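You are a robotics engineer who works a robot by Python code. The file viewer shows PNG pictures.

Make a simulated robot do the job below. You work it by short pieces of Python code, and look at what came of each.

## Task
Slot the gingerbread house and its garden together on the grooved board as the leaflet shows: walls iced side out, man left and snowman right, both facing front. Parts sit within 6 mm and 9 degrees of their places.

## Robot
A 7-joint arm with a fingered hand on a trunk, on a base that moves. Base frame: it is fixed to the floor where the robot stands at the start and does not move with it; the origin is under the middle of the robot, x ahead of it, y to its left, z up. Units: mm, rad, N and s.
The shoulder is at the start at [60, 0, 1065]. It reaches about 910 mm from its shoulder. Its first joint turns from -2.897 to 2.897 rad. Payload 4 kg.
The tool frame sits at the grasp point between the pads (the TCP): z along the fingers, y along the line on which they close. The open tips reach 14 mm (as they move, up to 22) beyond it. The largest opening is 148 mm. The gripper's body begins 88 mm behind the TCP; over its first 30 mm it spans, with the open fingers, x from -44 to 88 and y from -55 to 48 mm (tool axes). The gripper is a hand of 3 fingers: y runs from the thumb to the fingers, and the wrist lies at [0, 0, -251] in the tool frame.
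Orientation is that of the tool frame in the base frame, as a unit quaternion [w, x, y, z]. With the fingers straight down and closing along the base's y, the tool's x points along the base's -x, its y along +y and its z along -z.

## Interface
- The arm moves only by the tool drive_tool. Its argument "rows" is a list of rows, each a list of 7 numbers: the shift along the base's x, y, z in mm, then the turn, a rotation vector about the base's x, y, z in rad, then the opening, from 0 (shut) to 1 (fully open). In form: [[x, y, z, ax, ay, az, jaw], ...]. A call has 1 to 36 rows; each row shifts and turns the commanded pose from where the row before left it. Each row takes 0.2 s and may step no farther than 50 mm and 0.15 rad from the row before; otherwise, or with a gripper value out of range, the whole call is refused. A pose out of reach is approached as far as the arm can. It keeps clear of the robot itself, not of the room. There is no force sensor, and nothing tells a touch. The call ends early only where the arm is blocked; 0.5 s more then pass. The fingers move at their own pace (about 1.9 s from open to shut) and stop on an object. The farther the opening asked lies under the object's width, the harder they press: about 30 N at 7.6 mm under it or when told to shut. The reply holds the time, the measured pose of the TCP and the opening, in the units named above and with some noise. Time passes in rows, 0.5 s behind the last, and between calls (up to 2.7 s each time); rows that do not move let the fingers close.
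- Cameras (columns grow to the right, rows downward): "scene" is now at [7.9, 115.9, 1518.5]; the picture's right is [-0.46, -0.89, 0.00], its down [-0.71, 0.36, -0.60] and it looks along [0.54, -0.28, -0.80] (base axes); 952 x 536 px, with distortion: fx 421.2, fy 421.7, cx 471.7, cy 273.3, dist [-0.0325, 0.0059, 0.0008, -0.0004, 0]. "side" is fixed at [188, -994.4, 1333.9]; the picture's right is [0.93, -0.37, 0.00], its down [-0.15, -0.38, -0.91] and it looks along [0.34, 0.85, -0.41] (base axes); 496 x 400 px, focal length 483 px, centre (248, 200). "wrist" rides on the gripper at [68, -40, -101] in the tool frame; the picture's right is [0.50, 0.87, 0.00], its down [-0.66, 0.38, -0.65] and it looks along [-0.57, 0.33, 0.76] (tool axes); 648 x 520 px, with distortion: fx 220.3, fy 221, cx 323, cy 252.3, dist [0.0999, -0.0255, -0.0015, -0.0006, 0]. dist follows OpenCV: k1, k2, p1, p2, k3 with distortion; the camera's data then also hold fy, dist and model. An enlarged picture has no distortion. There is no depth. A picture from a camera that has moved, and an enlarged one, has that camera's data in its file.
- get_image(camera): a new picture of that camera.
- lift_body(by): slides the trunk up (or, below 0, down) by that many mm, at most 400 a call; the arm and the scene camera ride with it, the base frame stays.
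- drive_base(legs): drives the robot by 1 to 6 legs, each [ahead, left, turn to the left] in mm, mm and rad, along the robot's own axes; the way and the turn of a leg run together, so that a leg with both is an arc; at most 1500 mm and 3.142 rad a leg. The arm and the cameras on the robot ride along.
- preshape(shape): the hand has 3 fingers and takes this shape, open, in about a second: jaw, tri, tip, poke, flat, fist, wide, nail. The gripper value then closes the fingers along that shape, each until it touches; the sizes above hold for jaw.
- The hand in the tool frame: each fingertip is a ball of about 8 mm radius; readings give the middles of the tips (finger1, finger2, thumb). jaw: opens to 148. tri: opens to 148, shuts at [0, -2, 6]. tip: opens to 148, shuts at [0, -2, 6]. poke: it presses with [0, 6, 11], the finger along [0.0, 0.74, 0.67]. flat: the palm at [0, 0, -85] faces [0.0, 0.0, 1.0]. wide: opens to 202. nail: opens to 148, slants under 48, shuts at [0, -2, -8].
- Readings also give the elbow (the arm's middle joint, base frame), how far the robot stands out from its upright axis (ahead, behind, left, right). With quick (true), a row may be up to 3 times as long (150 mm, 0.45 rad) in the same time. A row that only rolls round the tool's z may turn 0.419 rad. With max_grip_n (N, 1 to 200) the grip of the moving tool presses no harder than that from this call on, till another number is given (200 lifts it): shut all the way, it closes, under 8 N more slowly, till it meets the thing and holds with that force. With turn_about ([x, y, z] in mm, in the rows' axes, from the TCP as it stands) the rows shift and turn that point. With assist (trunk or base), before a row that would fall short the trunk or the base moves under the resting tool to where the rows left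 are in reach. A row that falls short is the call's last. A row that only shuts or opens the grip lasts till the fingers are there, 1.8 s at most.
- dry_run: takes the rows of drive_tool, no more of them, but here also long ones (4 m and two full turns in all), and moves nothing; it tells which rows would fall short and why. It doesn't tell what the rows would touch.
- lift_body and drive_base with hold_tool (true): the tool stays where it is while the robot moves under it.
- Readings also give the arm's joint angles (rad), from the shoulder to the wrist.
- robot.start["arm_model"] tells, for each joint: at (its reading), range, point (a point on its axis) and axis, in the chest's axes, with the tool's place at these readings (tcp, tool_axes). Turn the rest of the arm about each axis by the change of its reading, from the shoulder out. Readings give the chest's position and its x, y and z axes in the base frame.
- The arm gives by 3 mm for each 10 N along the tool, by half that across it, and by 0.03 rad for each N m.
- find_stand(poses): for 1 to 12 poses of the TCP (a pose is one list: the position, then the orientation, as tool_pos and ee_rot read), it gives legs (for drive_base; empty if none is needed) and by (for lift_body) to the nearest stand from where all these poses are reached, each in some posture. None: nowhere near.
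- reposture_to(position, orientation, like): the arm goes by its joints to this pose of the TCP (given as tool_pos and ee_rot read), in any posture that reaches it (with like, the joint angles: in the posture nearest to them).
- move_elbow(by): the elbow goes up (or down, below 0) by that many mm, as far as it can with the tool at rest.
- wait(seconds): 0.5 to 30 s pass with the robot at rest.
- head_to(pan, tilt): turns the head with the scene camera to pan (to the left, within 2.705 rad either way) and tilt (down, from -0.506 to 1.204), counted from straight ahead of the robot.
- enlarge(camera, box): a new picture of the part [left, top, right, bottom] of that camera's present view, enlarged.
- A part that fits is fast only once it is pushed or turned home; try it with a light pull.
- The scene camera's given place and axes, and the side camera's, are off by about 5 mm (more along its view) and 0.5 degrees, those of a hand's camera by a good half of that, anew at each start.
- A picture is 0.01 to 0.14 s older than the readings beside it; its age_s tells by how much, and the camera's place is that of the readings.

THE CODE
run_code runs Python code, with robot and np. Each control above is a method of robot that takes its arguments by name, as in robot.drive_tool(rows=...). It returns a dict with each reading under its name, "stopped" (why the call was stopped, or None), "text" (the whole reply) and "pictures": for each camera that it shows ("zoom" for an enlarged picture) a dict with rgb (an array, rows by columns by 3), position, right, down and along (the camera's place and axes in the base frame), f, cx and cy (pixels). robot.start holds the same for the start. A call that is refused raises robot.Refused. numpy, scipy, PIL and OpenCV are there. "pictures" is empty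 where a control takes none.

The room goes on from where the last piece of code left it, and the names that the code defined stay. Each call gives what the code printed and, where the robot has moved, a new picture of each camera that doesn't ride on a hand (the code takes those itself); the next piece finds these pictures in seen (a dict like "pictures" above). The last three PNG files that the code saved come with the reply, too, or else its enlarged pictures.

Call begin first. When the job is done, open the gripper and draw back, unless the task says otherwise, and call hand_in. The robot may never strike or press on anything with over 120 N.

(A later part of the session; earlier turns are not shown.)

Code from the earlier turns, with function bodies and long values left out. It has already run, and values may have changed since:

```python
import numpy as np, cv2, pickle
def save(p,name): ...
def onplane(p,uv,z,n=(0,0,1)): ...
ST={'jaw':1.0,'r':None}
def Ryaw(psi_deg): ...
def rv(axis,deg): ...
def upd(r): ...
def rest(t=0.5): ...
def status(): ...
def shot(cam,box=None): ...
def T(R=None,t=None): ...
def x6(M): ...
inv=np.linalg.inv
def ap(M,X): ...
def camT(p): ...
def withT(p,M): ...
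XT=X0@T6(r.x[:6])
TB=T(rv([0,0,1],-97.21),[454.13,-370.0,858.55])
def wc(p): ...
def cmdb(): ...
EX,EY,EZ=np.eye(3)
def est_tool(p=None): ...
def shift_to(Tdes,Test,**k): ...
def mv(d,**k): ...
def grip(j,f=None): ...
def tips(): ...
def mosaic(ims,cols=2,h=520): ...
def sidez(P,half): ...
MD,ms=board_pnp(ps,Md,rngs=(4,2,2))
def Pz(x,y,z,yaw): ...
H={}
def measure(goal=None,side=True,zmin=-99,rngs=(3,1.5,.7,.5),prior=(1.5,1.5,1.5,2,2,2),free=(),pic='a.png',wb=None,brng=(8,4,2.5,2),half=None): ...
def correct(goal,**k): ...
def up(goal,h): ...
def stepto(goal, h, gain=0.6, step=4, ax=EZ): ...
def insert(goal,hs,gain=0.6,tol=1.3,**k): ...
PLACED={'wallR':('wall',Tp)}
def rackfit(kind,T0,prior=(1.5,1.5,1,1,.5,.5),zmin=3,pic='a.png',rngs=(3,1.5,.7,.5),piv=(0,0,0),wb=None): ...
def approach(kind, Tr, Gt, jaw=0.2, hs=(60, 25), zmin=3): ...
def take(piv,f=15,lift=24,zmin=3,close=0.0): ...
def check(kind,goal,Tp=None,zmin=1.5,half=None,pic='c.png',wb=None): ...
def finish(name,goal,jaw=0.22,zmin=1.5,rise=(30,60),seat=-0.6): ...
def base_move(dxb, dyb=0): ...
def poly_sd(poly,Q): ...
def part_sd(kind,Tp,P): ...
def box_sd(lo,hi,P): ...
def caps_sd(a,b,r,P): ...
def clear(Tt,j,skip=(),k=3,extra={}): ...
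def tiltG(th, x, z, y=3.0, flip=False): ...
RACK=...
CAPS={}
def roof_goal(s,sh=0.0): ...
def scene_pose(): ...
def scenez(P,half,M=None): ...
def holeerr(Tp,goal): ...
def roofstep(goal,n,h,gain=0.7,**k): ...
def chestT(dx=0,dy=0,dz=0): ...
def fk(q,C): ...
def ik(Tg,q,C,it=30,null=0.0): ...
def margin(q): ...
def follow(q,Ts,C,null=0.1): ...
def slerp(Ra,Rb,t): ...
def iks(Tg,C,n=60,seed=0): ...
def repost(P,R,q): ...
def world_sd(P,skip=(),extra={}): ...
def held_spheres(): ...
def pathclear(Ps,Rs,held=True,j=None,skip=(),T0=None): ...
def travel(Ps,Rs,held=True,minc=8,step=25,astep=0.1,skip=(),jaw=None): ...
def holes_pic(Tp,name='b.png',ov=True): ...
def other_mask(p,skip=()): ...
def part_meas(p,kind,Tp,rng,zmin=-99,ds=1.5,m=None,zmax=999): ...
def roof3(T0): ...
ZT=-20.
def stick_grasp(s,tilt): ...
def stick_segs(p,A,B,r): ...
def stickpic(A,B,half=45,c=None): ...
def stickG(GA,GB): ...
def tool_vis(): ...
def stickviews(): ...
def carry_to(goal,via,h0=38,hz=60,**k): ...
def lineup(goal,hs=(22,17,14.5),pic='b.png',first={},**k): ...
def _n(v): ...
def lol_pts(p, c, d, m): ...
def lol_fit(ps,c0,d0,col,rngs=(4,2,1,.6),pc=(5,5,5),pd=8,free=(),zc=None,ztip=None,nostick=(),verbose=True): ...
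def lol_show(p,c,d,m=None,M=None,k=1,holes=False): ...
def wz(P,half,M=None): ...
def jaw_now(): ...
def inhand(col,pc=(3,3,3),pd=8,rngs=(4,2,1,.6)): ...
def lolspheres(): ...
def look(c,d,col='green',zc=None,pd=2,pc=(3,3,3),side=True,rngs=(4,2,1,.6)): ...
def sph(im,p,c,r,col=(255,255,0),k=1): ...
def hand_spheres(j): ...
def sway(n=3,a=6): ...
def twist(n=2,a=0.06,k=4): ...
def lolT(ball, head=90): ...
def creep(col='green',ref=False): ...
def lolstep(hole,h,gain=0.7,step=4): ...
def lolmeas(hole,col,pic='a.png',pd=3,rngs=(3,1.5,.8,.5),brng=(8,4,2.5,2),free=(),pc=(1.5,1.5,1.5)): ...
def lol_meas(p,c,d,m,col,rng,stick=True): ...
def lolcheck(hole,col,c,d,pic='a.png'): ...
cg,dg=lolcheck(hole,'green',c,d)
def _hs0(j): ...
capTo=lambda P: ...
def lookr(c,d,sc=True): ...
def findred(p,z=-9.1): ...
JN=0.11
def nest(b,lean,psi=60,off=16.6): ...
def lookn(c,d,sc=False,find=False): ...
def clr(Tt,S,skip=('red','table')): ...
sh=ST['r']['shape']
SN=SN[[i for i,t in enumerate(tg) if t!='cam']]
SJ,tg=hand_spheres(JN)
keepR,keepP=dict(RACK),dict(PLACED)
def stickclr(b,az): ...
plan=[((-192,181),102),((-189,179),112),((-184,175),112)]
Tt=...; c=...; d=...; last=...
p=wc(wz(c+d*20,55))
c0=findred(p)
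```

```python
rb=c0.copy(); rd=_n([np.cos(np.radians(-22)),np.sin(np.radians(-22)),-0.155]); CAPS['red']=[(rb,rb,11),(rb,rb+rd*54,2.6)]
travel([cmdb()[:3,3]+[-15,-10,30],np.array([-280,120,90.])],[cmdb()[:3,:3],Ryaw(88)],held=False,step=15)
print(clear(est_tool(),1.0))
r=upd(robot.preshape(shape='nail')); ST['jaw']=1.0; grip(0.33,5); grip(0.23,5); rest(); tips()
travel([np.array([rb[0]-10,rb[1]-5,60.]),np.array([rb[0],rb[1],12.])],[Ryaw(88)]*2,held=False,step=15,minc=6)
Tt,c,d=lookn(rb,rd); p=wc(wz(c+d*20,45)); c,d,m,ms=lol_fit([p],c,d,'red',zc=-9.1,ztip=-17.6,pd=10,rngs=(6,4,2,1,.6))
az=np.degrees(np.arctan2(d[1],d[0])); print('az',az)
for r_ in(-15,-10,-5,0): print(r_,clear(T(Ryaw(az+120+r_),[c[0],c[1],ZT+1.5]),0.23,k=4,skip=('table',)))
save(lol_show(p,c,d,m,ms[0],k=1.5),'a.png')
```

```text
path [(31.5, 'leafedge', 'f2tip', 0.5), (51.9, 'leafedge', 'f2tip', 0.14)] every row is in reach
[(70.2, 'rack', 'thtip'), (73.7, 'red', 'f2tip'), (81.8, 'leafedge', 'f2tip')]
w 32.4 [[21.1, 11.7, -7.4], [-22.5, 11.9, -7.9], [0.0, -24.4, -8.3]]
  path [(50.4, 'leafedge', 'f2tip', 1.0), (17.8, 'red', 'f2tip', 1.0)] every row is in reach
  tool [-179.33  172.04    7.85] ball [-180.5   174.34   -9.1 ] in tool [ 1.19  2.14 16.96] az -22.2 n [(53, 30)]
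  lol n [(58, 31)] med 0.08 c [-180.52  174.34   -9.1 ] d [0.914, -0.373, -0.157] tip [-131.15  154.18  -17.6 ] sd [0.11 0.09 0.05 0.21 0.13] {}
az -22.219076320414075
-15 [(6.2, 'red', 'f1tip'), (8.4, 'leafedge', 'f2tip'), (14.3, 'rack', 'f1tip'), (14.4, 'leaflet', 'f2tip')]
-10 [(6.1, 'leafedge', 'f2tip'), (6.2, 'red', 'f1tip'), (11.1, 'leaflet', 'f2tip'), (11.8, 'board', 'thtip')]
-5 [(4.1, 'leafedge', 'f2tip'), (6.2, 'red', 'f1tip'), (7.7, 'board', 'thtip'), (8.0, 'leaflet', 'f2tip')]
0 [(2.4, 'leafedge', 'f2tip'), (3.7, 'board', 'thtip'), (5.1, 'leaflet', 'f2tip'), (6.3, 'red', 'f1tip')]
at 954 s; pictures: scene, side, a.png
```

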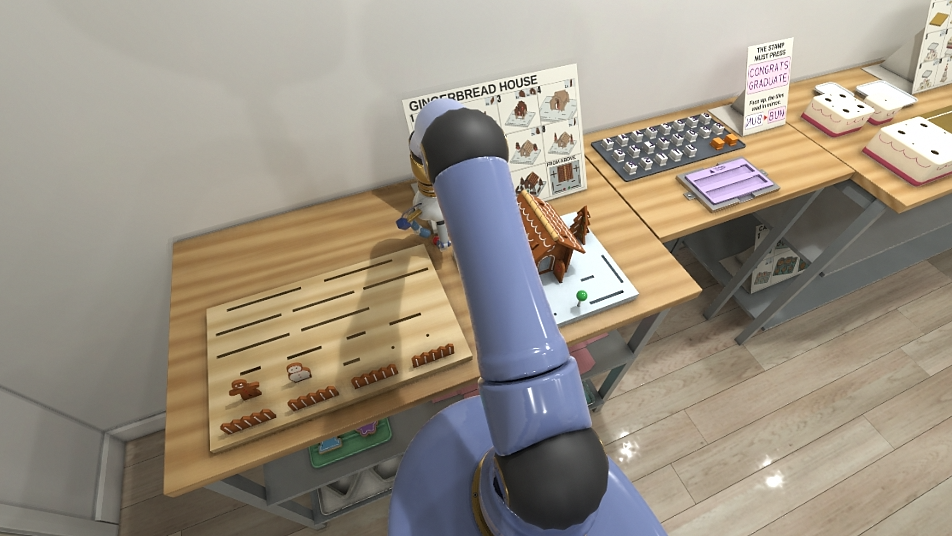

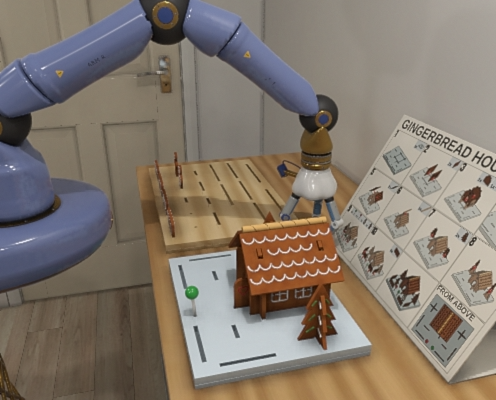

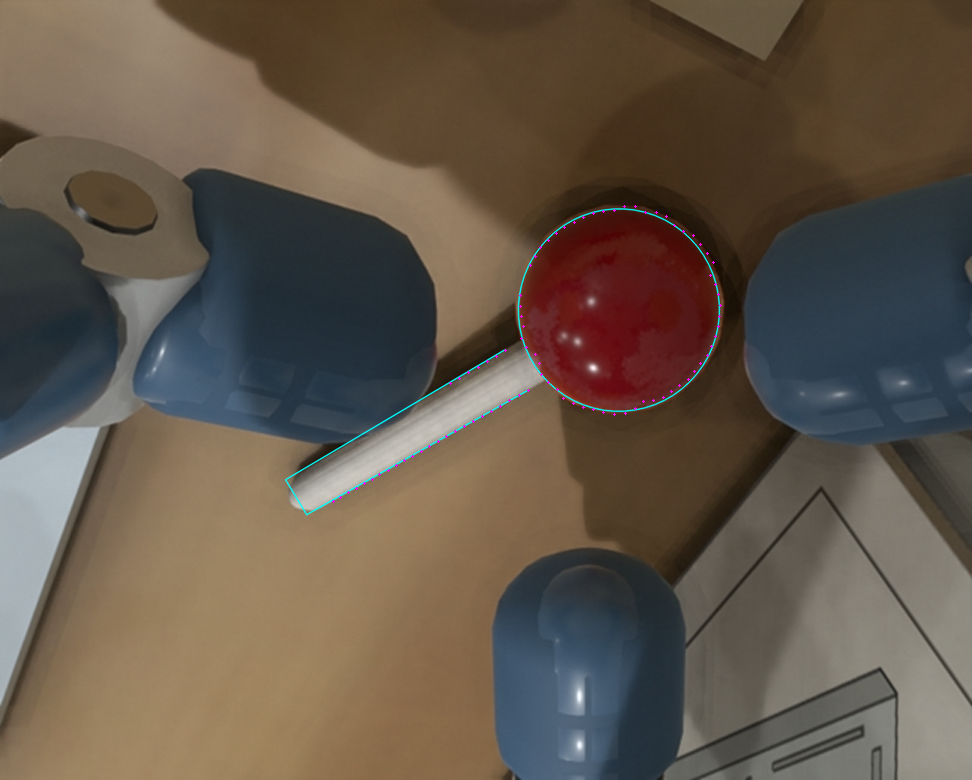

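```python
Rr=Ryaw(az+108); rb,rd=c.copy(),d.copy()
for h in (18,8,3.5):
    e=Tt[:2,3]-c[:2]; g=0 if h==18 else 0.3
    shift_to(T(Rr,[c[0]+g*e[0],c[1]+g*e[1],ZT+h]),Tt,step=4); rest(); Tt,c,d=lookn(c,d); tips()
t0=np.array(ST['r']['fingertips'])
for i in range(5):
    e=(c[:2]-Tt[:2,3])*0.4; mv([e[0],e[1],-1.0],step=2); rest(); Tt,c,d=lookn(c,d); tips()
    if abs(np.array(ST['r']['fingertips'])-t0).max()>0.5 or Tt[2,3]<ZT+0.3: break
save(lol_show(wc(wz(c+d*10,60)),c,d,k=1.5),'a.png')
```

```text
tool [-182.1   172.98   -2.34] ball [-181.44  174.56   -9.1 ] in tool [-0.54  1.66  6.75] az -22.3 n [(51, 44)]
w 32.4 [[21.1, 11.7, -7.4], [-22.5, 11.9, -7.9], [0.0, -24.4, -8.3]]
  tool [-181.81  173.81  -11.38] ball [-180.93  174.81   -9.1 ] in tool [-0.81  1.06 -2.28] az -22.2 n [(45, 42)]
w 32.4 [[21.1, 11.7, -7.4], [-22.5, 11.9, -7.9], [0.0, -24.4, -8.3]]
  tool [-180.25  174.59  -15.91] ball [-181.53  174.39   -9.1 ] in tool [ 1.25 -0.28 -6.81] az -22.3 n [(45, 43)]
w 32.4 [[21.1, 11.7, -7.4], [-22.5, 11.9, -7.9], [0.0, -24.4, -8.3]]
  tool [-179.79  174.43  -18.24] ball [-181.66  174.32   -9.1 ] in tool [ 1.85 -0.22 -9.14] az -22.5 n [(41, 44)]
w 32.4 [[21.1, 11.7, -7.4], [-22.5, 11.9, -7.9], [0.0, -24.4, -8.3]]
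  tool [-180.92  175.07  -17.39] ball [-180.98  174.81   -9.1 ] in tool [ 0.02 -0.25 -8.29] az -22.2 n [(45, 43)]
w 32.4 [[21.1, 11.7, -7.4], [-22.5, 11.9, -7.9], [0.0, -24.4, -8.3]]
  tool [-181.03  173.91  -18.63] ball [-180.9   174.37   -9.1 ] in tool [-0.11  0.5  -9.52] az -22.4 n [(45, 42)]
w 33.1 [[21.8, 12.1, -8.3], [-22.5, 11.9, -7.9], [0.0, -24.4, -8.3]]
at 962 s; pictures: scene, side, a.png
```

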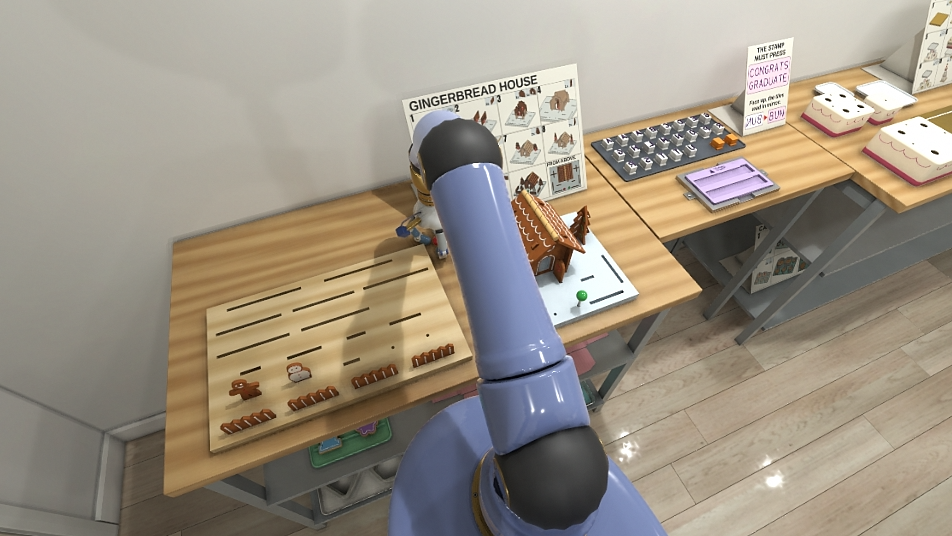

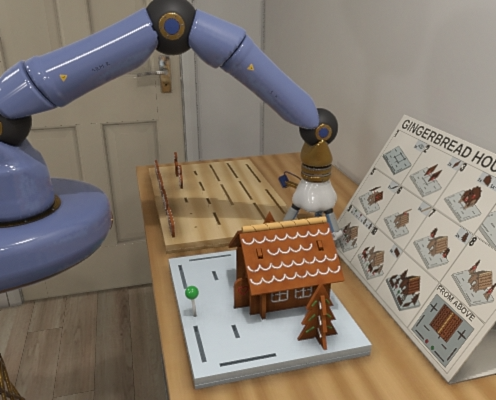

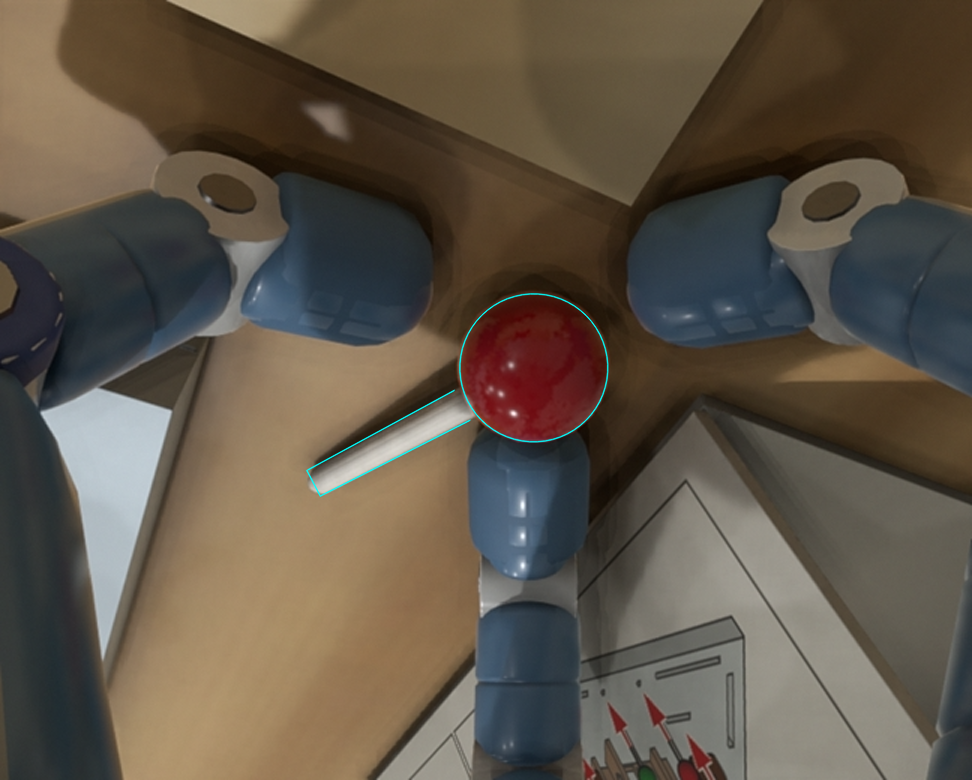

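```python
grip(0.09,5); rest(1.0); tips()
H['lol']=(np.array([0,0.3,-9.5]),Tt[:3,:3].T@d)
code='''
def creep(col='green',ref=False,lim=1.5):
    ct,dt=H['lol']; box=[275,205,415,317] if dt[1]>0.5 else [228,205,368,317]
    p=withT(shot('wrist',box),XT); H['Tm']=np.eye(4)
    c,d,m,ms=lol_fit([p],ct,dt,col,pc=(1.5,1.5,1.5),pd=3,verbose=False)
    o=XT[:3,3]; v=_n(c-o); t=_n(c+d*54-o); f=lambda v,D:np.array([v@XT[:3,0],v@XT[:3,1]])/(v@XT[:3,2])*D
    cur=np.r_[f(v,120),f(t,130)]
    if ref or 'cref' not in H: H['cref']=cur
    H['cim']=lol_show(p,c,d,m,ms[0]); n=int((ms[0][:,0]<60).sum())
    print('  creep ball',np.round(cur-H['cref'],2)[:2],'abs',np.round(cur[:2],2),'tip',np.round(cur-H['cref'],2)[2:],'n',n,len(ms[0])-n,'w',ST['r']['grip_width'])
    if n<10 or abs(cur-H['cref'])[:2].max()>lim: save(H['cim'],'c.png'); raise RuntimeError('ball moved in the fingers')
'''
exec(code); open('/workdir/runs/start0/lib25.py','w').write(code)
print('green ref was',np.round(H['cref'],2))
creep('red',True)
for i in range(3): rest(2); creep('red',lim=4)
mv([0,0,7],step=3); rest(); creep('red',lim=4); tips()
for i in range(3): sway(3,3); rest(); creep('red',lim=4)
tips(); save(H['cim'],'a.png')
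```

```text
w 17.5 [[13.0, 7.8, -8.4], [-13.4, 6.7, -9.9], [0.5, -18.0, -9.0]]
green ref was [ 0.05  1.46 41.49 14.78]
  creep ball [0. 0.] abs [-2.54  0.39] tip [0. 0.] n 17 38 w 17.5
  creep ball [ 0.09 -0.37] abs [-2.45  0.02] tip [0.44 0.68] n 21 39 w 17.2
  creep ball [ 0.18 -0.33] abs [-2.36  0.06] tip [0.54 0.59] n 20 38 w 17.2
  creep ball [ 0.13 -0.35] abs [-2.41  0.04] tip [0.48 0.64] n 19 38 w 17.2
  creep ball [-0.39 -0.67] abs [-2.93 -0.28] tip [1.95 0.95] n 20 43 w 17.2
w 17.2 [[13.1, 6.9, -7.9], [-13.4, 6.7, -9.9], [0.5, -18.0, -9.0]]
  creep ball [-0.77 -0.42] abs [-3.31 -0.03] tip [1.16 0.54] n 21 45 w 17.6
  creep ball [-0.66 -0.44] abs [-3.2  -0.05] tip [1.34 0.38] n 20 43 w 17.6
  creep ball [-0.7  -0.43] abs [-3.24 -0.04] tip [1.29 0.41] n 18 43 w 17.6
w 17.6 [[13.8, 5.4, -9.3], [-12.8, 5.7, -9.1], [0.5, -18.0, -9.0]]
at 981 s; pictures: scene, side, a.png
```

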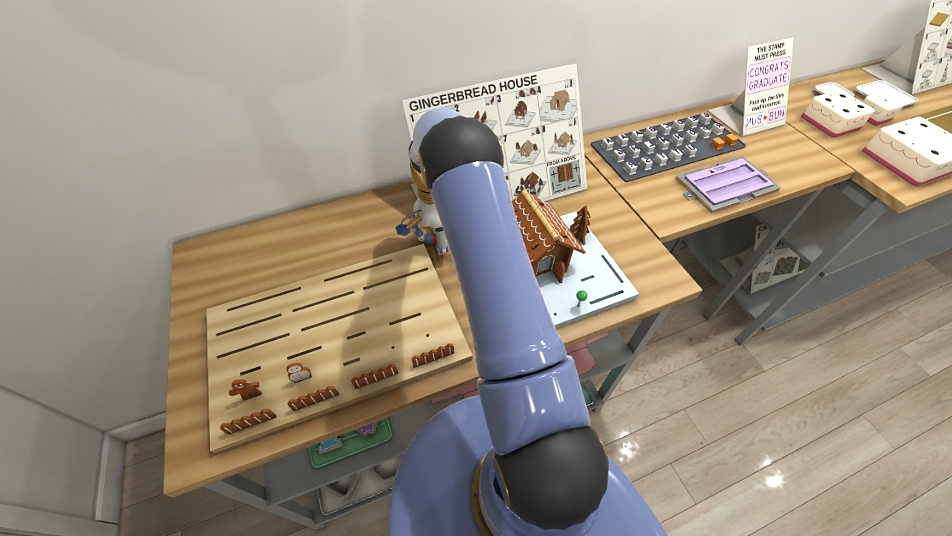

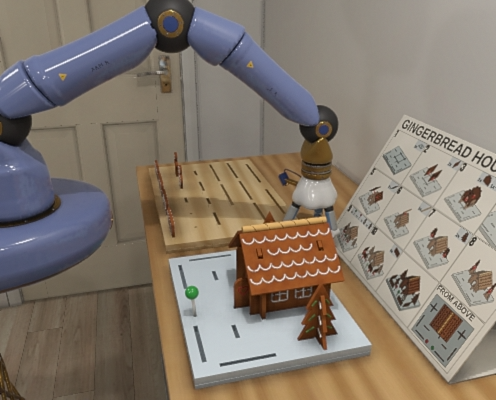

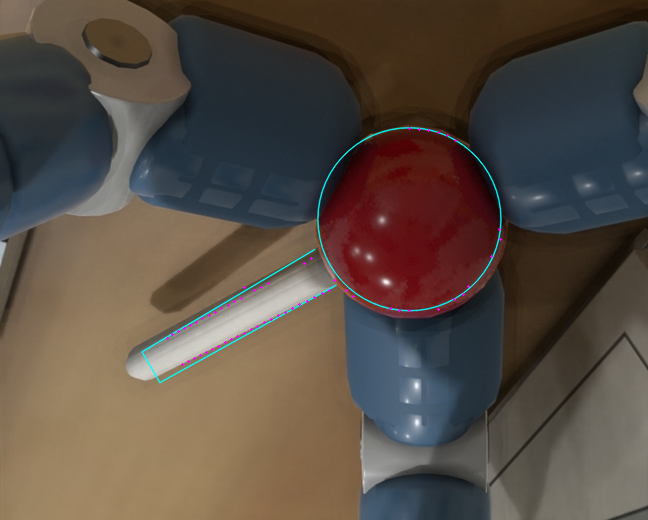

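```python
CAPS.pop('red'); H['lol']=(np.array([-1.0,-2.0,-9.7]),H['lol'][1]); lolspheres(); creep('red',True)
C=cmdb(); E=est_tool(); off=C[:3,3]-E[:3,3]; print(off)
travel([C[:3,3]+[0,0,24]],[C[:3,:3]],step=6,minc=3); creep('red')
travel([np.array([-215,160,13.])+off,np.array([-310,100.5,11.])+off],[C[:3,:3]]*2,step=9,minc=5); creep('red')
E=est_tool(); b=ap(E,H['lol'][0]); print('ball',b)
mv([0,98.5-b[1],5-E[2,3]],step=2); rest(); E=est_tool(); b=ap(E,H['lol'][0]); print('ball',b,x6(E))
mv([0,(98.5-b[1])*0.6,2.3-E[2,3]],step=1.5); rest(); E=est_tool(); b=ap(E,H['lol'][0]); print('ball',b,x6(E)); creep('red'); tips()
save(mosaic([wc(wz(b,45))['rgb'],sidez(b,40)['rgb']],h=520),'a.png')
```

```text
creep ball [0. 0.] abs [-3.38 -0.06] tip [0. 0.] n 19 43 w 17.6
[-1.34  5.15  4.46]
  path [(17.5, 'rack', 'f1tip', 0.5)] every row is in reach
  creep ball [-0.15  0.64] abs [-3.54  0.58] tip [-2.27  0.07] n 13 47 w 17.6
  path [(13.8, 'rack', 'thtip', 1.0), (11.7, 'rack', 'f1tip', 1.0)] every row is in reach
  creep ball [0.3  0.12] abs [-3.08  0.07] tip [-0.58 -0.64] n 29 39 w 17.5
ball [-310.39  100.04   20.85]
ball [-307.69   98.04   13.79] [-308.52  100.13    4.09    6.6   179.76    0.2 ]
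ball [-308.97   98.67   12.86] [-309.8   100.76    3.16    6.56  179.77    0.15]
  creep ball [ 0.17 -0.11] abs [-3.21 -0.17] tip [ 0.22 -0.19] n 20 42 w 17.5
w 17.5 [[13.9, 6.8, -9.6], [-12.8, 5.7, -9.1], [0.5, -18.0, -7.8]]
at 990 s; pictures: scene, side, a.png
```

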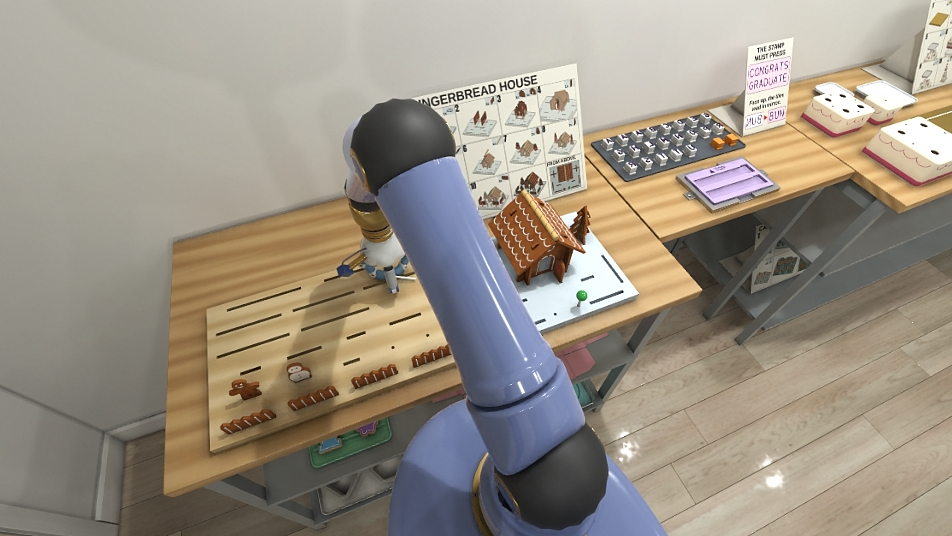

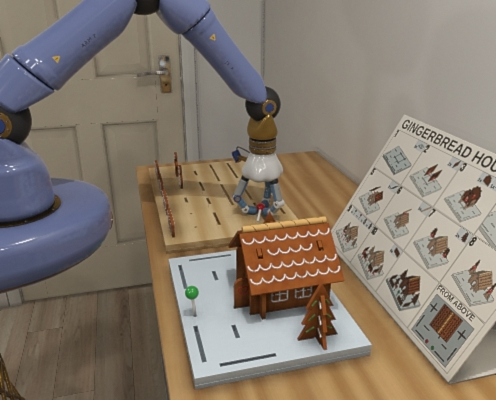

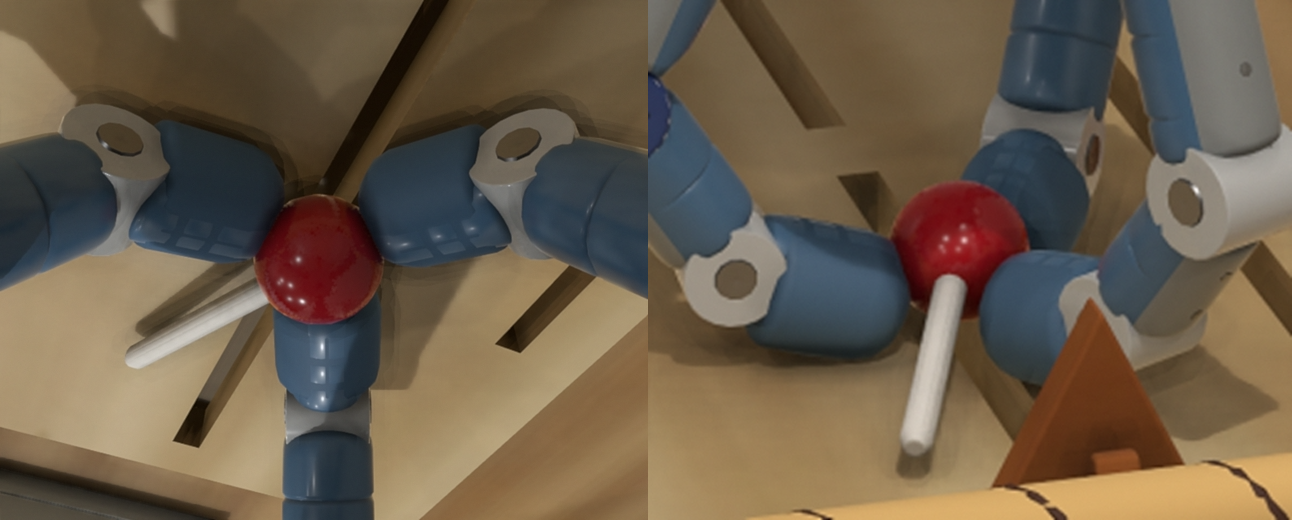

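```python
mv([0,0,-1],step=1); rest(); grip(0.15); rest(); grip(0.24); rest(1.0); tips()
H.pop('spheres',None)
def lookg(c,d,find=False,side=True,pd=4):
    p=wc(wz(c+d*14,42)); Tt=camT(p)@inv(XT); H['Tm']=Tt
    if find: c=findred(p,10.2)
    sd=sidez(c+d*12+[0,0,8],40)
    c,d,m,ms=lol_fit([p],c,d,'red',zc=10.2,ztip=2.4,pd=pd,pc=(4,4,1),verbose=False)
    print('  tool',x6(Tt)[:3],'ball',c,'in tool',ap(inv(Tt),c),'az %.1f'%np.degrees(np.arctan2(d[1],d[0])),'n',[(int((M[:,0]<60).sum()),int((M[:,0]>=60).sum())) for M in ms])
    H['im']=[lol_show(p,c,d,m,ms[0]),lol_show(sd,c,d,m)]
    return Tt,c,d
d=est_tool()[:3,:3]@H['lol'][1]
Tt,c,d=lookg(b,d,True,pd=10)
mv([0,0,28],step=6); rest(); Tt,c,d=lookg(c,d,True,pd=10)
save(mosaic(H['im'],h=520),'a.png')
```

```text
w 34.1 [[21.3, 13.3, -7.8], [-21.9, 13.2, -8.7], [-0.3, -26.6, -7.7]]
  tool [-310.9   100.2     2.21] ball [-311.58   97.42   10.2 ] in tool [ 0.47 -2.81 -8.  ] az -23.6 n [(37, 39)]
  tool [-310.3    99.72   29.88] ball [-310.95   96.9    10.2 ] in tool [ 0.46 -2.9  19.68] az -23.8 n [(47, 13)]
at 996 s; pictures: scene, side, a.png
```

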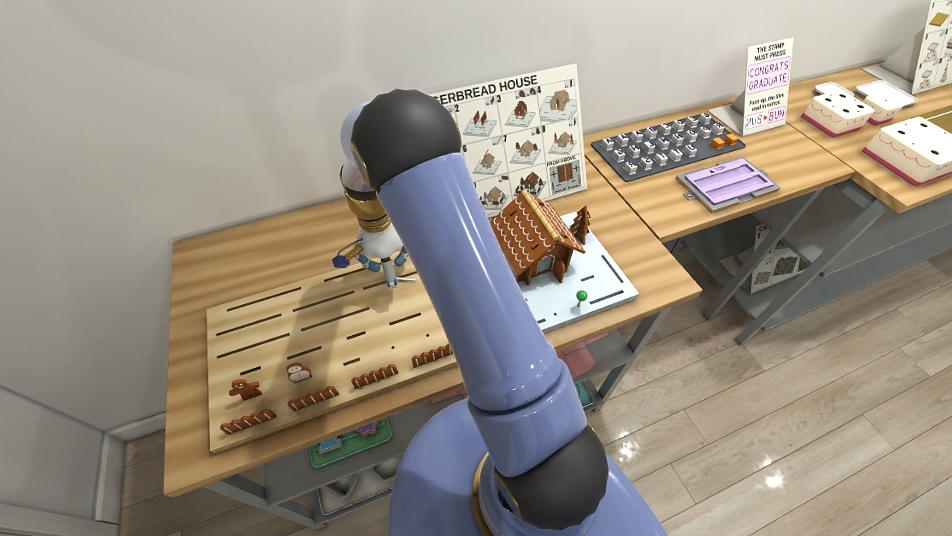

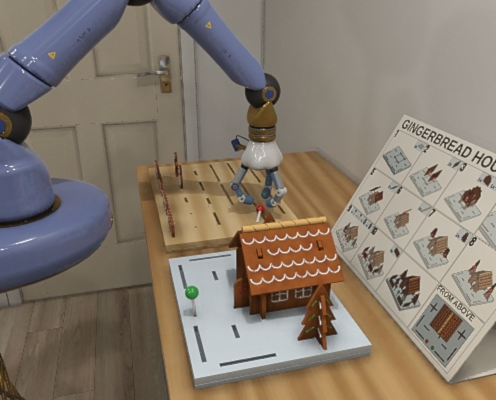

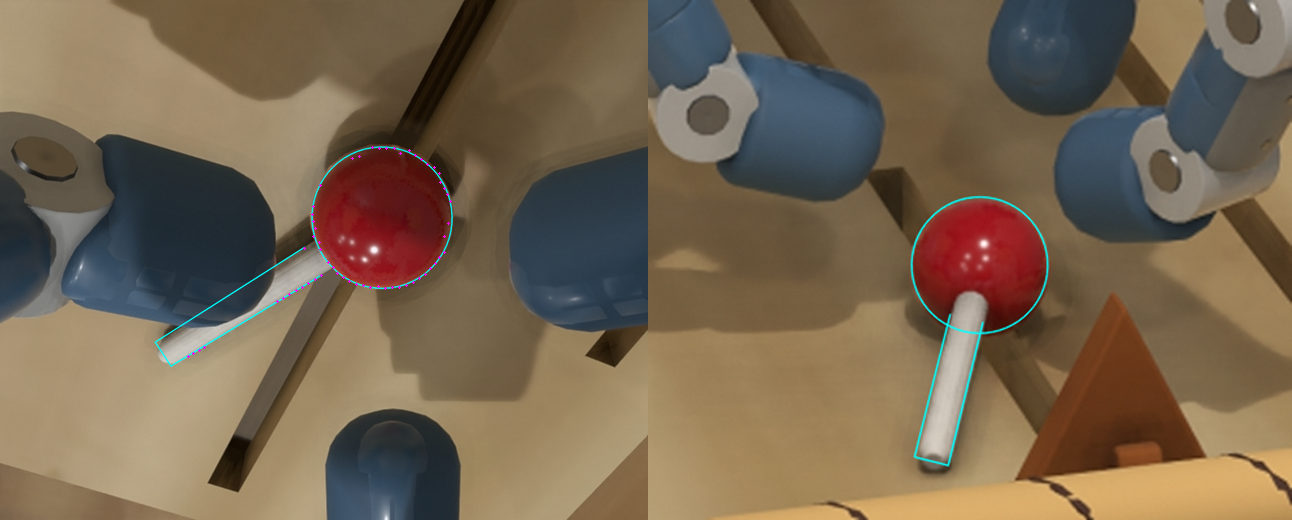

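```python
rb,rd=c.copy(),d.copy(); CAPS['red']=[(rb,rb,11),(rb,rb+rd*54,2.6)]
def vis(Tt,o,P,j=0.1):
    S,tag=hand_spheres(j); Q=ap(Tt,S[:,:3]); r=S[:,3].copy(); r[[i for i,t in enumerate(tag) if t=='palm']]+=2
    Q=np.vstack([Q,cg]); r=np.r_[r,11]
    v=_n(np.array(o)-P); t=(Q-P)@v; dist=np.sqrt(np.maximum(0,((Q-P)**2).sum(1)-t*t))-r
    return round(float(dist[t>0].min()),1)
H['lol']=(np.array([0,0.5,-10.3]),_n([0,0.985,0.17]))
print('green case',vis(lolT([27,-108,56],90),[-444.6,-665.6,726.5],np.array([27,-108,2.])))
q0=np.array(ST['r']['joint angles'],float); C0=chestT()
for gap in(90,210):
  H['lol']=(np.array([0,0.5,-10.3]),_n([np.cos(np.radians(gap))*0.985,np.sin(np.radians(gap))*0.985,0.17]))
  for head in (60,68,75):
    Tt_=lolT([-27,-108,44],head); Tv=lolT([-27,-108,56],head); P=np.array([-27,-108,2.])
    print('gap',gap,'head',head,clear(Tt_,0.29,k=2,skip=('red',)),'side',vis(Tv,MD[:3,3],P),vis(up(Tv,25),MD[:3,3],P+[0,0,25]))
    for cx,cy in[(-420,-640),(-480,-600),(-540,-560),(-560,-500)]:
        C=chestT(cx-C0[0,3],cy-C0[1,3],0); psi=head+180 if gap==90 else head-60; psi=psi-360 if gap==90 else psi
        pre=[T(Ryaw(-20),[-330,-90,70]),T(Ryaw((psi-20)/2),[-200,-100,70]),T(Ryaw(psi),[-110,-115,80])]
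        qq,e,_=ik(pre[0],np.array([0,0.6,0,1.7,0,0.9,1.7]),C,30,0.1)
        m2,q2=follow(qq,pre+[lolT([-70,-112,100],head),lolT([-27,-108,60],head),Tt_],C)
        print('     ',cx,cy,'scene',vis(Tv,[cx-114,cy-5,727],P),'margin',round(float(m2),2),np.round(q2[-1],1).tolist() if len(q2) else None)
```

```text
green case 6.1
gap 90 head 60 [(8.0, 'board', 'f2prox'), (10.0, 'greenUp', 'f1tip')] side -5.8 4.3
      -420 -640 scene -6.0 margin 0.25 [1.7, 1.5, 0.9, 1.9, -0.5, -0.9, 2.2]
      -480 -600 scene 0.3 margin 0.29 [2.0, 1.8, 1.2, 1.9, -0.5, -0.6, 1.9]
      -540 -560 scene 7.0 margin 0.33 [1.2, 1.1, 0.0, 1.7, 2.5, 1.2, 0.2]
      -560 -500 scene 8.6 margin 0.53 [1.5, 1.1, 0.2, 1.8, 2.3, 1.1, 0.1]
gap 90 head 68 [(7.5, 'greenUp', 'f1tip'), (8.0, 'board', 'f2prox')] side -5.8 4.3
      -420 -640 scene 4.5 margin 0.26 [1.9, 1.8, 1.2, 1.9, -0.5, -0.5, 1.8]
      -480 -600 scene 9.5 margin 0.38 [1.2, 1.1, 0.0, 1.8, 2.4, 1.2, 0.1]
      -540 -560 scene 6.8 margin 0.59 [1.5, 1.2, 0.3, 1.7, 2.1, 1.0, 0.1]
      -560 -500 scene 6.3 margin 0.59 [1.7, 1.2, 0.3, 1.7, 2.0, 1.0, 0.2]
gap 90 head 75 [(5.2, 'greenUp', 'f1tip'), (8.0, 'board', 'f2prox')] side -5.8 4.3
      -420 -640 scene 9.6 margin 0.1 [2.0, 2.0, 1.3, 1.8, -0.2, -0.3, 1.4]
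      -480 -600 scene 7.3 margin 0.57 [1.5, 1.2, 0.3, 1.7, 2.1, 1.0, 0.1]
      -540 -560 scene 5.3 margin 0.69 [1.6, 1.3, 0.4, 1.6, 1.8, 0.9, 0.2]
      -560 -500 scene 3.7 margin 0.59 [1.7, 1.2, 0.3, 1.5, 1.7, 1.0, 0.3]
gap 210 head 60 [(7.3, 'board', 'thprox'), (10.7, 'greenUp', 'f2tip')] side -5.8 4.3
      -420 -640 scene -5.9 margin 0.4 [1.2, 1.1, 0.3, 1.9, -0.4, -1.2, 0.8]
      -480 -600 scene 0.3 margin 0.45 [1.7, 1.3, 0.7, 1.9, -0.6, -0.9, 0.5]
      -540 -560 scene -0.6 margin 0.38 [2.1, 1.7, 1.1, 1.7, -0.7, -0.4, 0.1]
      -560 -500 scene -7.6 margin 0.17 [2.3, 1.9, 1.3, 1.8, -0.5, -0.2, -0.4]
gap 210 head 68 [(7.3, 'board', 'thprox'), (8.2, 'greenUp', 'f2tip')] side -5.8 4.3
      -420 -640 scene 4.5 margin 0.43 [1.6, 1.3, 0.7, 1.9, -0.7, -0.9, 0.5]
      -480 -600 scene -5.2 margin 0.38 [2.0, 1.7, 1.1, 1.8, -0.8, -0.4, 0.1]
      -540 -560 scene -4.2 margin 0.14 [2.2, 1.9, 1.4, 1.7, -0.4, -0.1, -0.5]
      -560 -500 scene -11.4 margin 0.16 [2.3, 1.9, 1.3, 1.7, -0.1, 0.1, -0.8]
gap 210 head 75 [(6.0, 'greenUp', 'f2tip'), (7.3, 'board', 'thprox')] side -5.8 4.3
      -420 -640 scene -5.6 margin 0.43 [1.9, 1.6, 1.1, 1.8, -0.8, -0.5, 0.2]
      -480 -600 scene -5.9 margin 0.15 [2.1, 1.9, 1.3, 1.7, -0.5, -0.1, -0.4]
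      -540 -560 scene -15.7 margin 0.17 [2.1, 1.9, 1.4, 1.6, -0.1, 0.2, -0.8]
      -560 -500 scene -12.0 margin 0.27 [2.2, 1.8, 1.3, 1.5, 0.2, 0.3, -1.0]
at 996 s; pictures: none, as the robot has not moved
```

```python
az=np.degrees(np.arctan2(rd[1],rd[0])); Rr=Ryaw(az)
travel([np.array([rb[0],rb[1],45.]),np.array([rb[0],rb[1],45.])],[Ryaw(30),Rr],held=False,step=15)
shift_to(T(Rr,[rb[0],rb[1],24]),est_tool(),step=8); rest(); Tt,c,d=lookg(rb,rd)
for h in (9,4):
    e=Tt[:2,3]-c[:2]
    shift_to(T(Rr,[c[0]+0.3*e[0],c[1]+0.3*e[1],h]),Tt,step=4); rest(); Tt,c,d=lookg(c,d); tips()
t0=np.array(ST['r']['fingertips'])
for i in range(6):
    e=(c[:2]-Tt[:2,3])*0.4; mv([e[0],e[1],-1.0],step=2); rest(); Tt,c,d=lookg(c,d); tips()
    if abs(np.array(ST['r']['fingertips'])-t0).max()>0.5 or Tt[2,3]<0.3: break
save(mosaic(H['im'],h=520),'a.png')
```

```text
path [(17.3, 'red', 'thtip', 0.09), (28.8, 'red', 'f2tip', 0.1)] every row is in reach
  tool [-310.61   97.41   24.18] ball [-310.76   97.3    10.2 ] in tool [-0.24 -0.04 13.98] az -23.6 n [(55, 15)]
  tool [-309.47   97.48    8.12] ball [-310.64   98.33   10.2 ] in tool [ 0.29 -1.41 -2.09] az -23.7 n [(44, 48)]
w 34.1 [[21.3, 13.3, -7.8], [-21.9, 13.2, -8.7], [-0.3, -26.6, -7.7]]
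  tool [-310.89   99.61    3.72] ball [-310.91   98.72   10.2 ] in tool [-0.8   0.35 -6.48] az -23.7 n [(44, 48)]
w 34.1 [[21.3, 13.3, -7.8], [-21.9, 13.2, -8.7], [-0.3, -26.6, -7.7]]
  tool [-311.62   97.89    3.59] ball [-311.14   97.82   10.2 ] in tool [ 0.17  0.47 -6.6 ] az -23.7 n [(44, 48)]
w 34.1 [[21.3, 13.3, -7.8], [-21.9, 13.2, -8.7], [-0.3, -26.6, -7.7]]
  tool [-311.07   98.95    2.39] ball [-310.52   98.75   10.2 ] in tool [ 0.07  0.61 -7.8 ] az -23.7 n [(47, 48)]
w 34.1 [[21.3, 13.3, -7.8], [-21.9, 13.2, -8.7], [-0.3, -26.6, -7.7]]
  tool [-311.07   98.96    2.39] ball [-310.49   98.75   10.2 ] in tool [ 0.09  0.64 -7.81] az -23.7 n [(43, 48)]
w 34.1 [[21.3, 13.3, -7.8], [-21.9, 13.2, -8.7], [-0.3, -26.6, -7.7]]
  tool [-311.     97.24    1.66] ball [-311.03   96.89   10.2 ] in tool [-0.3   0.12 -8.54] az -23.7 n [(45, 48)]
w 34.7 [[21.3, 13.3, -7.8], [-21.9, 13.2, -8.7], [-0.3, -26.6, -7.7]]
  tool [-311.11   96.77    1.1 ] ball [-311.13   97.35   10.2 ] in tool [ 0.54 -0.24 -9.1 ] az -23.7 n [(43, 48)]
w 36.2 [[23.5, 12.6, -7.7], [-21.9, 13.2, -8.7], [-0.3, -26.6, -7.7]]
at 1011 s; pictures: scene, side, a.png
```

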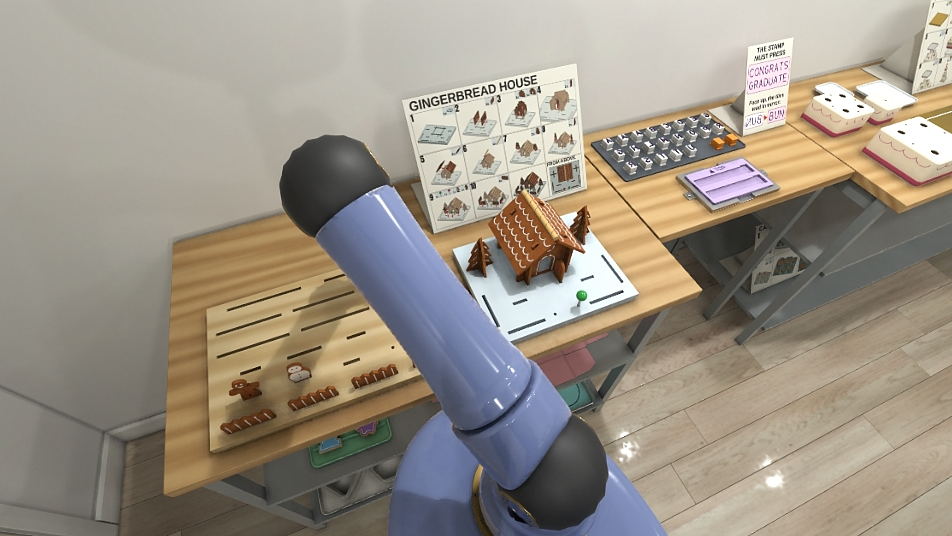

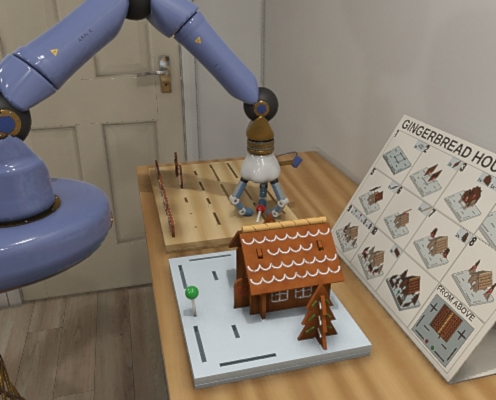

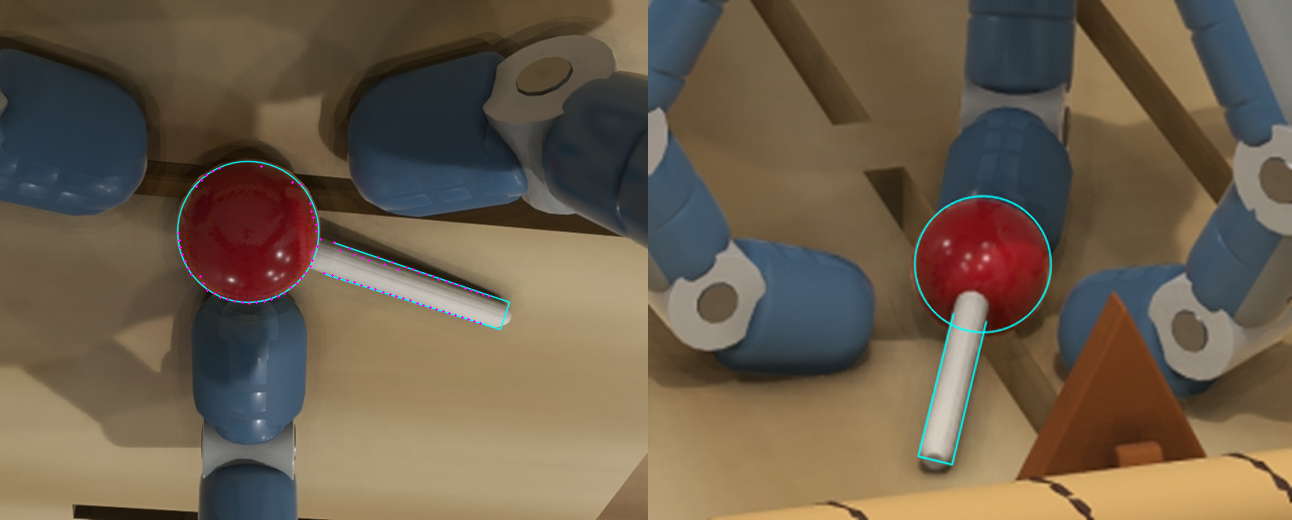

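```python
grip(0.09,5); rest(1.0); tips()
H['lol']=(np.array([0,0.3,-9.5]),Tt[:3,:3].T@d); creep('red',True)
for i in range(3): rest(2); creep('red',lim=4)
mv([0,0,8],step=3); rest(); creep('red',lim=4); tips()
for i in range(2): sway(3,3); rest(); creep('red',lim=4)
for i in range(2): sway(2,-12); twist(1); rest(); creep('red',lim=4)
tips(); E=est_tool()
save(mosaic([H['cim'],sidez(ap(E,[0,10,-10]),35)['rgb']],h=520),'a.png')
```

```text
w 19.9 [[14.2, 8.3, -9.1], [-14.4, 7.9, -9.4], [0.2, -16.7, -8.5]]
  creep ball [0. 0.] abs [-0.76  0.63] tip [0. 0.] n 21 38 w 19.9
  creep ball [-0.08  0.04] abs [-0.83  0.67] tip [-0.07 -0.03] n 23 42 w 19.9
  creep ball [ 0.11 -0.24] abs [-0.65  0.4 ] tip [ 0.34 -0.7 ] n 22 35 w 18.8
  creep ball [ 0.28 -0.18] abs [-0.48  0.45] tip [ 0.54 -1.02] n 22 42 w 19.8
  creep ball [ 0.28 -0.28] abs [-0.47  0.35] tip [-0.15  0.07] n 29 43 w 19.4
w 19.4 [[13.8, 7.9, -10.2], [-13.5, 7.7, -9.6], [0.2, -16.7, -8.5]]
  creep ball [ 0.28 -0.32] abs [-0.47  0.31] tip [-0.19 -0.55] n 27 43 w 18.9
  creep ball [ 0.46 -0.31] abs [-0.3   0.33] tip [ 0.38 -0.65] n 28 42 w 18.7
  creep ball [ 0.52 -0.29] abs [-0.23  0.34] tip [ 0.41 -1.16] n 27 41 w 19.1
  creep ball [ 0.56 -0.11] abs [-0.2   0.52] tip [ 0.54 -0.95] n 30 39 w 19.0
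w 19.0 [[14.5, 7.8, -8.7], [-14.1, 7.8, -8.9], [-0.4, -16.4, -9.2]]
at 1036 s; pictures: scene, side, a.png
```

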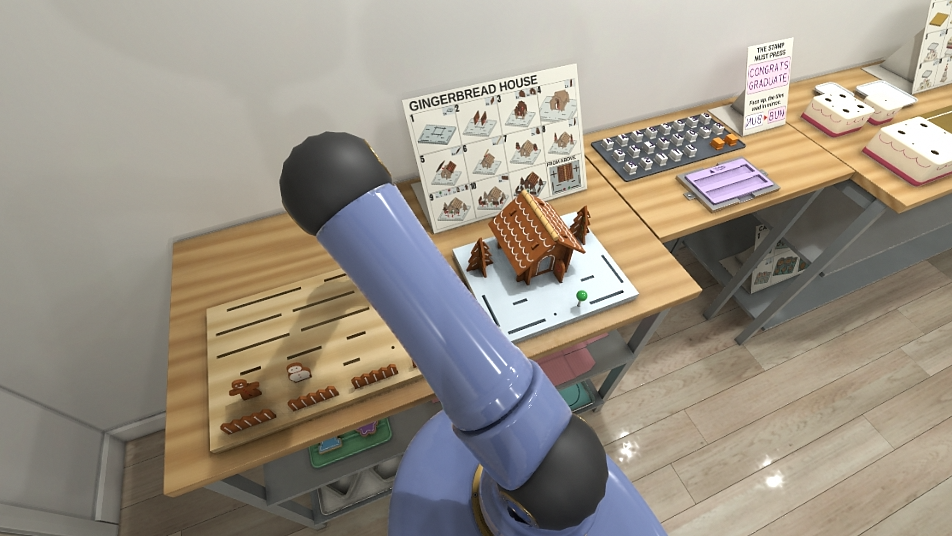

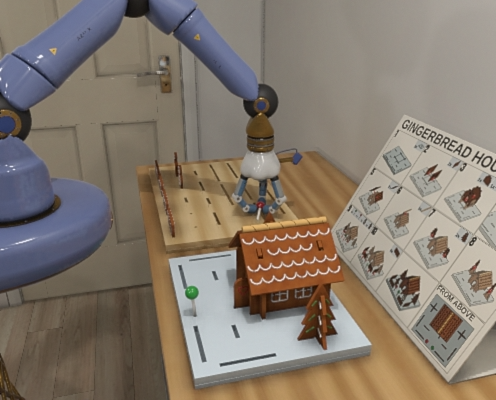

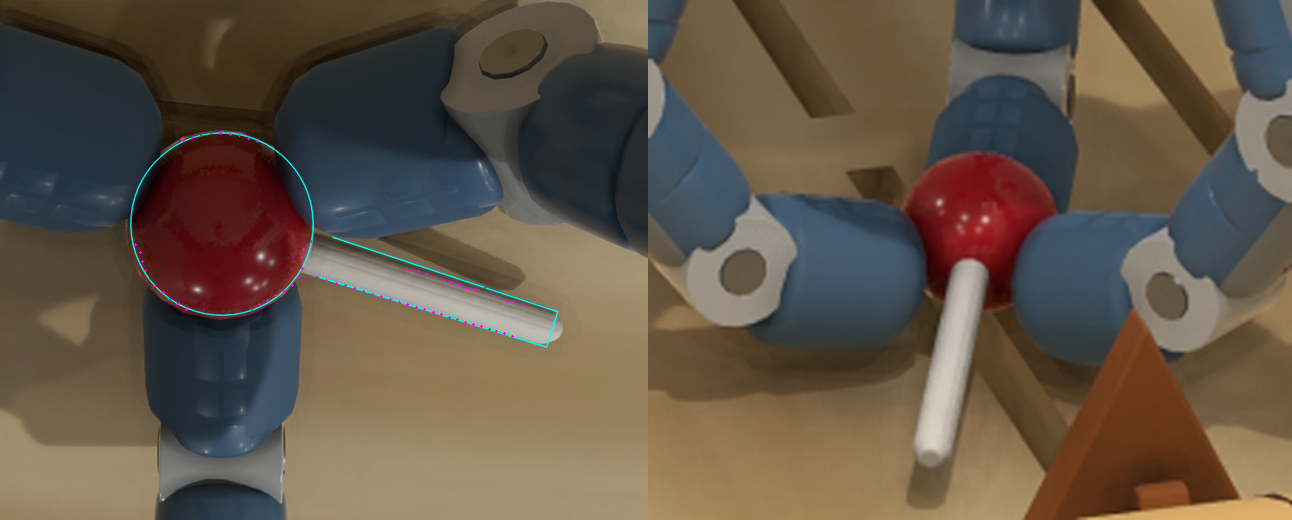

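```python
p=shot('scene')
for uv in([112,418],[92,490],[60,530]): print(ap(inv(TB),onplane(p,uv,0)))
CAPS.pop('red',None); H['lol']=(np.array([-0.2,0.3,-9.6]),H['lol'][1]); lolspheres()
C=cmdb(); travel([C[:3,3]+[0,0,22],np.array([-262,150,45.])],[C[:3,:3]]*2,step=10); creep('red')
pc=pathclear([np.array([-542,20,45.])],[C[:3,:3]]); print(pc)
assert pc[0][0]>12 and ap(inv(TB),onplane(p,[112,418],0))[0]<-950
base_move(-280,-130); creep('red'); print(x6(chestT()),x6(est_tool())); status()
```

```text
[-1436.65   525.1   -858.55]
[-1475.63   271.68  -858.55]
[-1560.71   174.84  -858.55]
  path [(20.1, 'rack', 'f2tip', 0.5), (33.1, 'rack', 'f2tip', 0.2)] every row is in reach
  creep ball [ 0.53 -0.07] abs [-0.23  0.56] tip [ 0.45 -1.07] n 14 43 w 19.0
[(26.3, 'snow', 'f2mid', 1.0)]
base [31.0, -84.5, -0.026] -> [-62.7, 208.5, -0.024] tool moved [-279.32 -131.4    -1.3 ] None
  creep ball [ 0.47 -0.02] abs [-0.28  0.62] tip [ 1.05 -1.19] n 13 43 w 18.9
[-508.23 -587.16  274.85   -0.01   -0.     95.83] [-540.11   14.35   40.24 -150.14  -98.98   -0.23]
pos [536.3, 164.3, 897.9] q [0.0, 0.965, -0.262, 0.002] w 18.9 tips [[14.5, 7.8, -8.7], [-14.1, 8.7, -8.8], [-0.4, -16.4, -9.2]] 
  J [-0.262, 0.888, -0.496, 1.456, 0.487, 0.915, 1.703] elbow [273.6, 256.6, 1319.6] chest [-64.6, 207.9, 1133.4] base [-62.7, 208.5, -0.024] t 1042.8
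at 1043 s; pictures: scene, side, 3243_zoom.png, 3246_zoom.png, 3247_zoom.png
```

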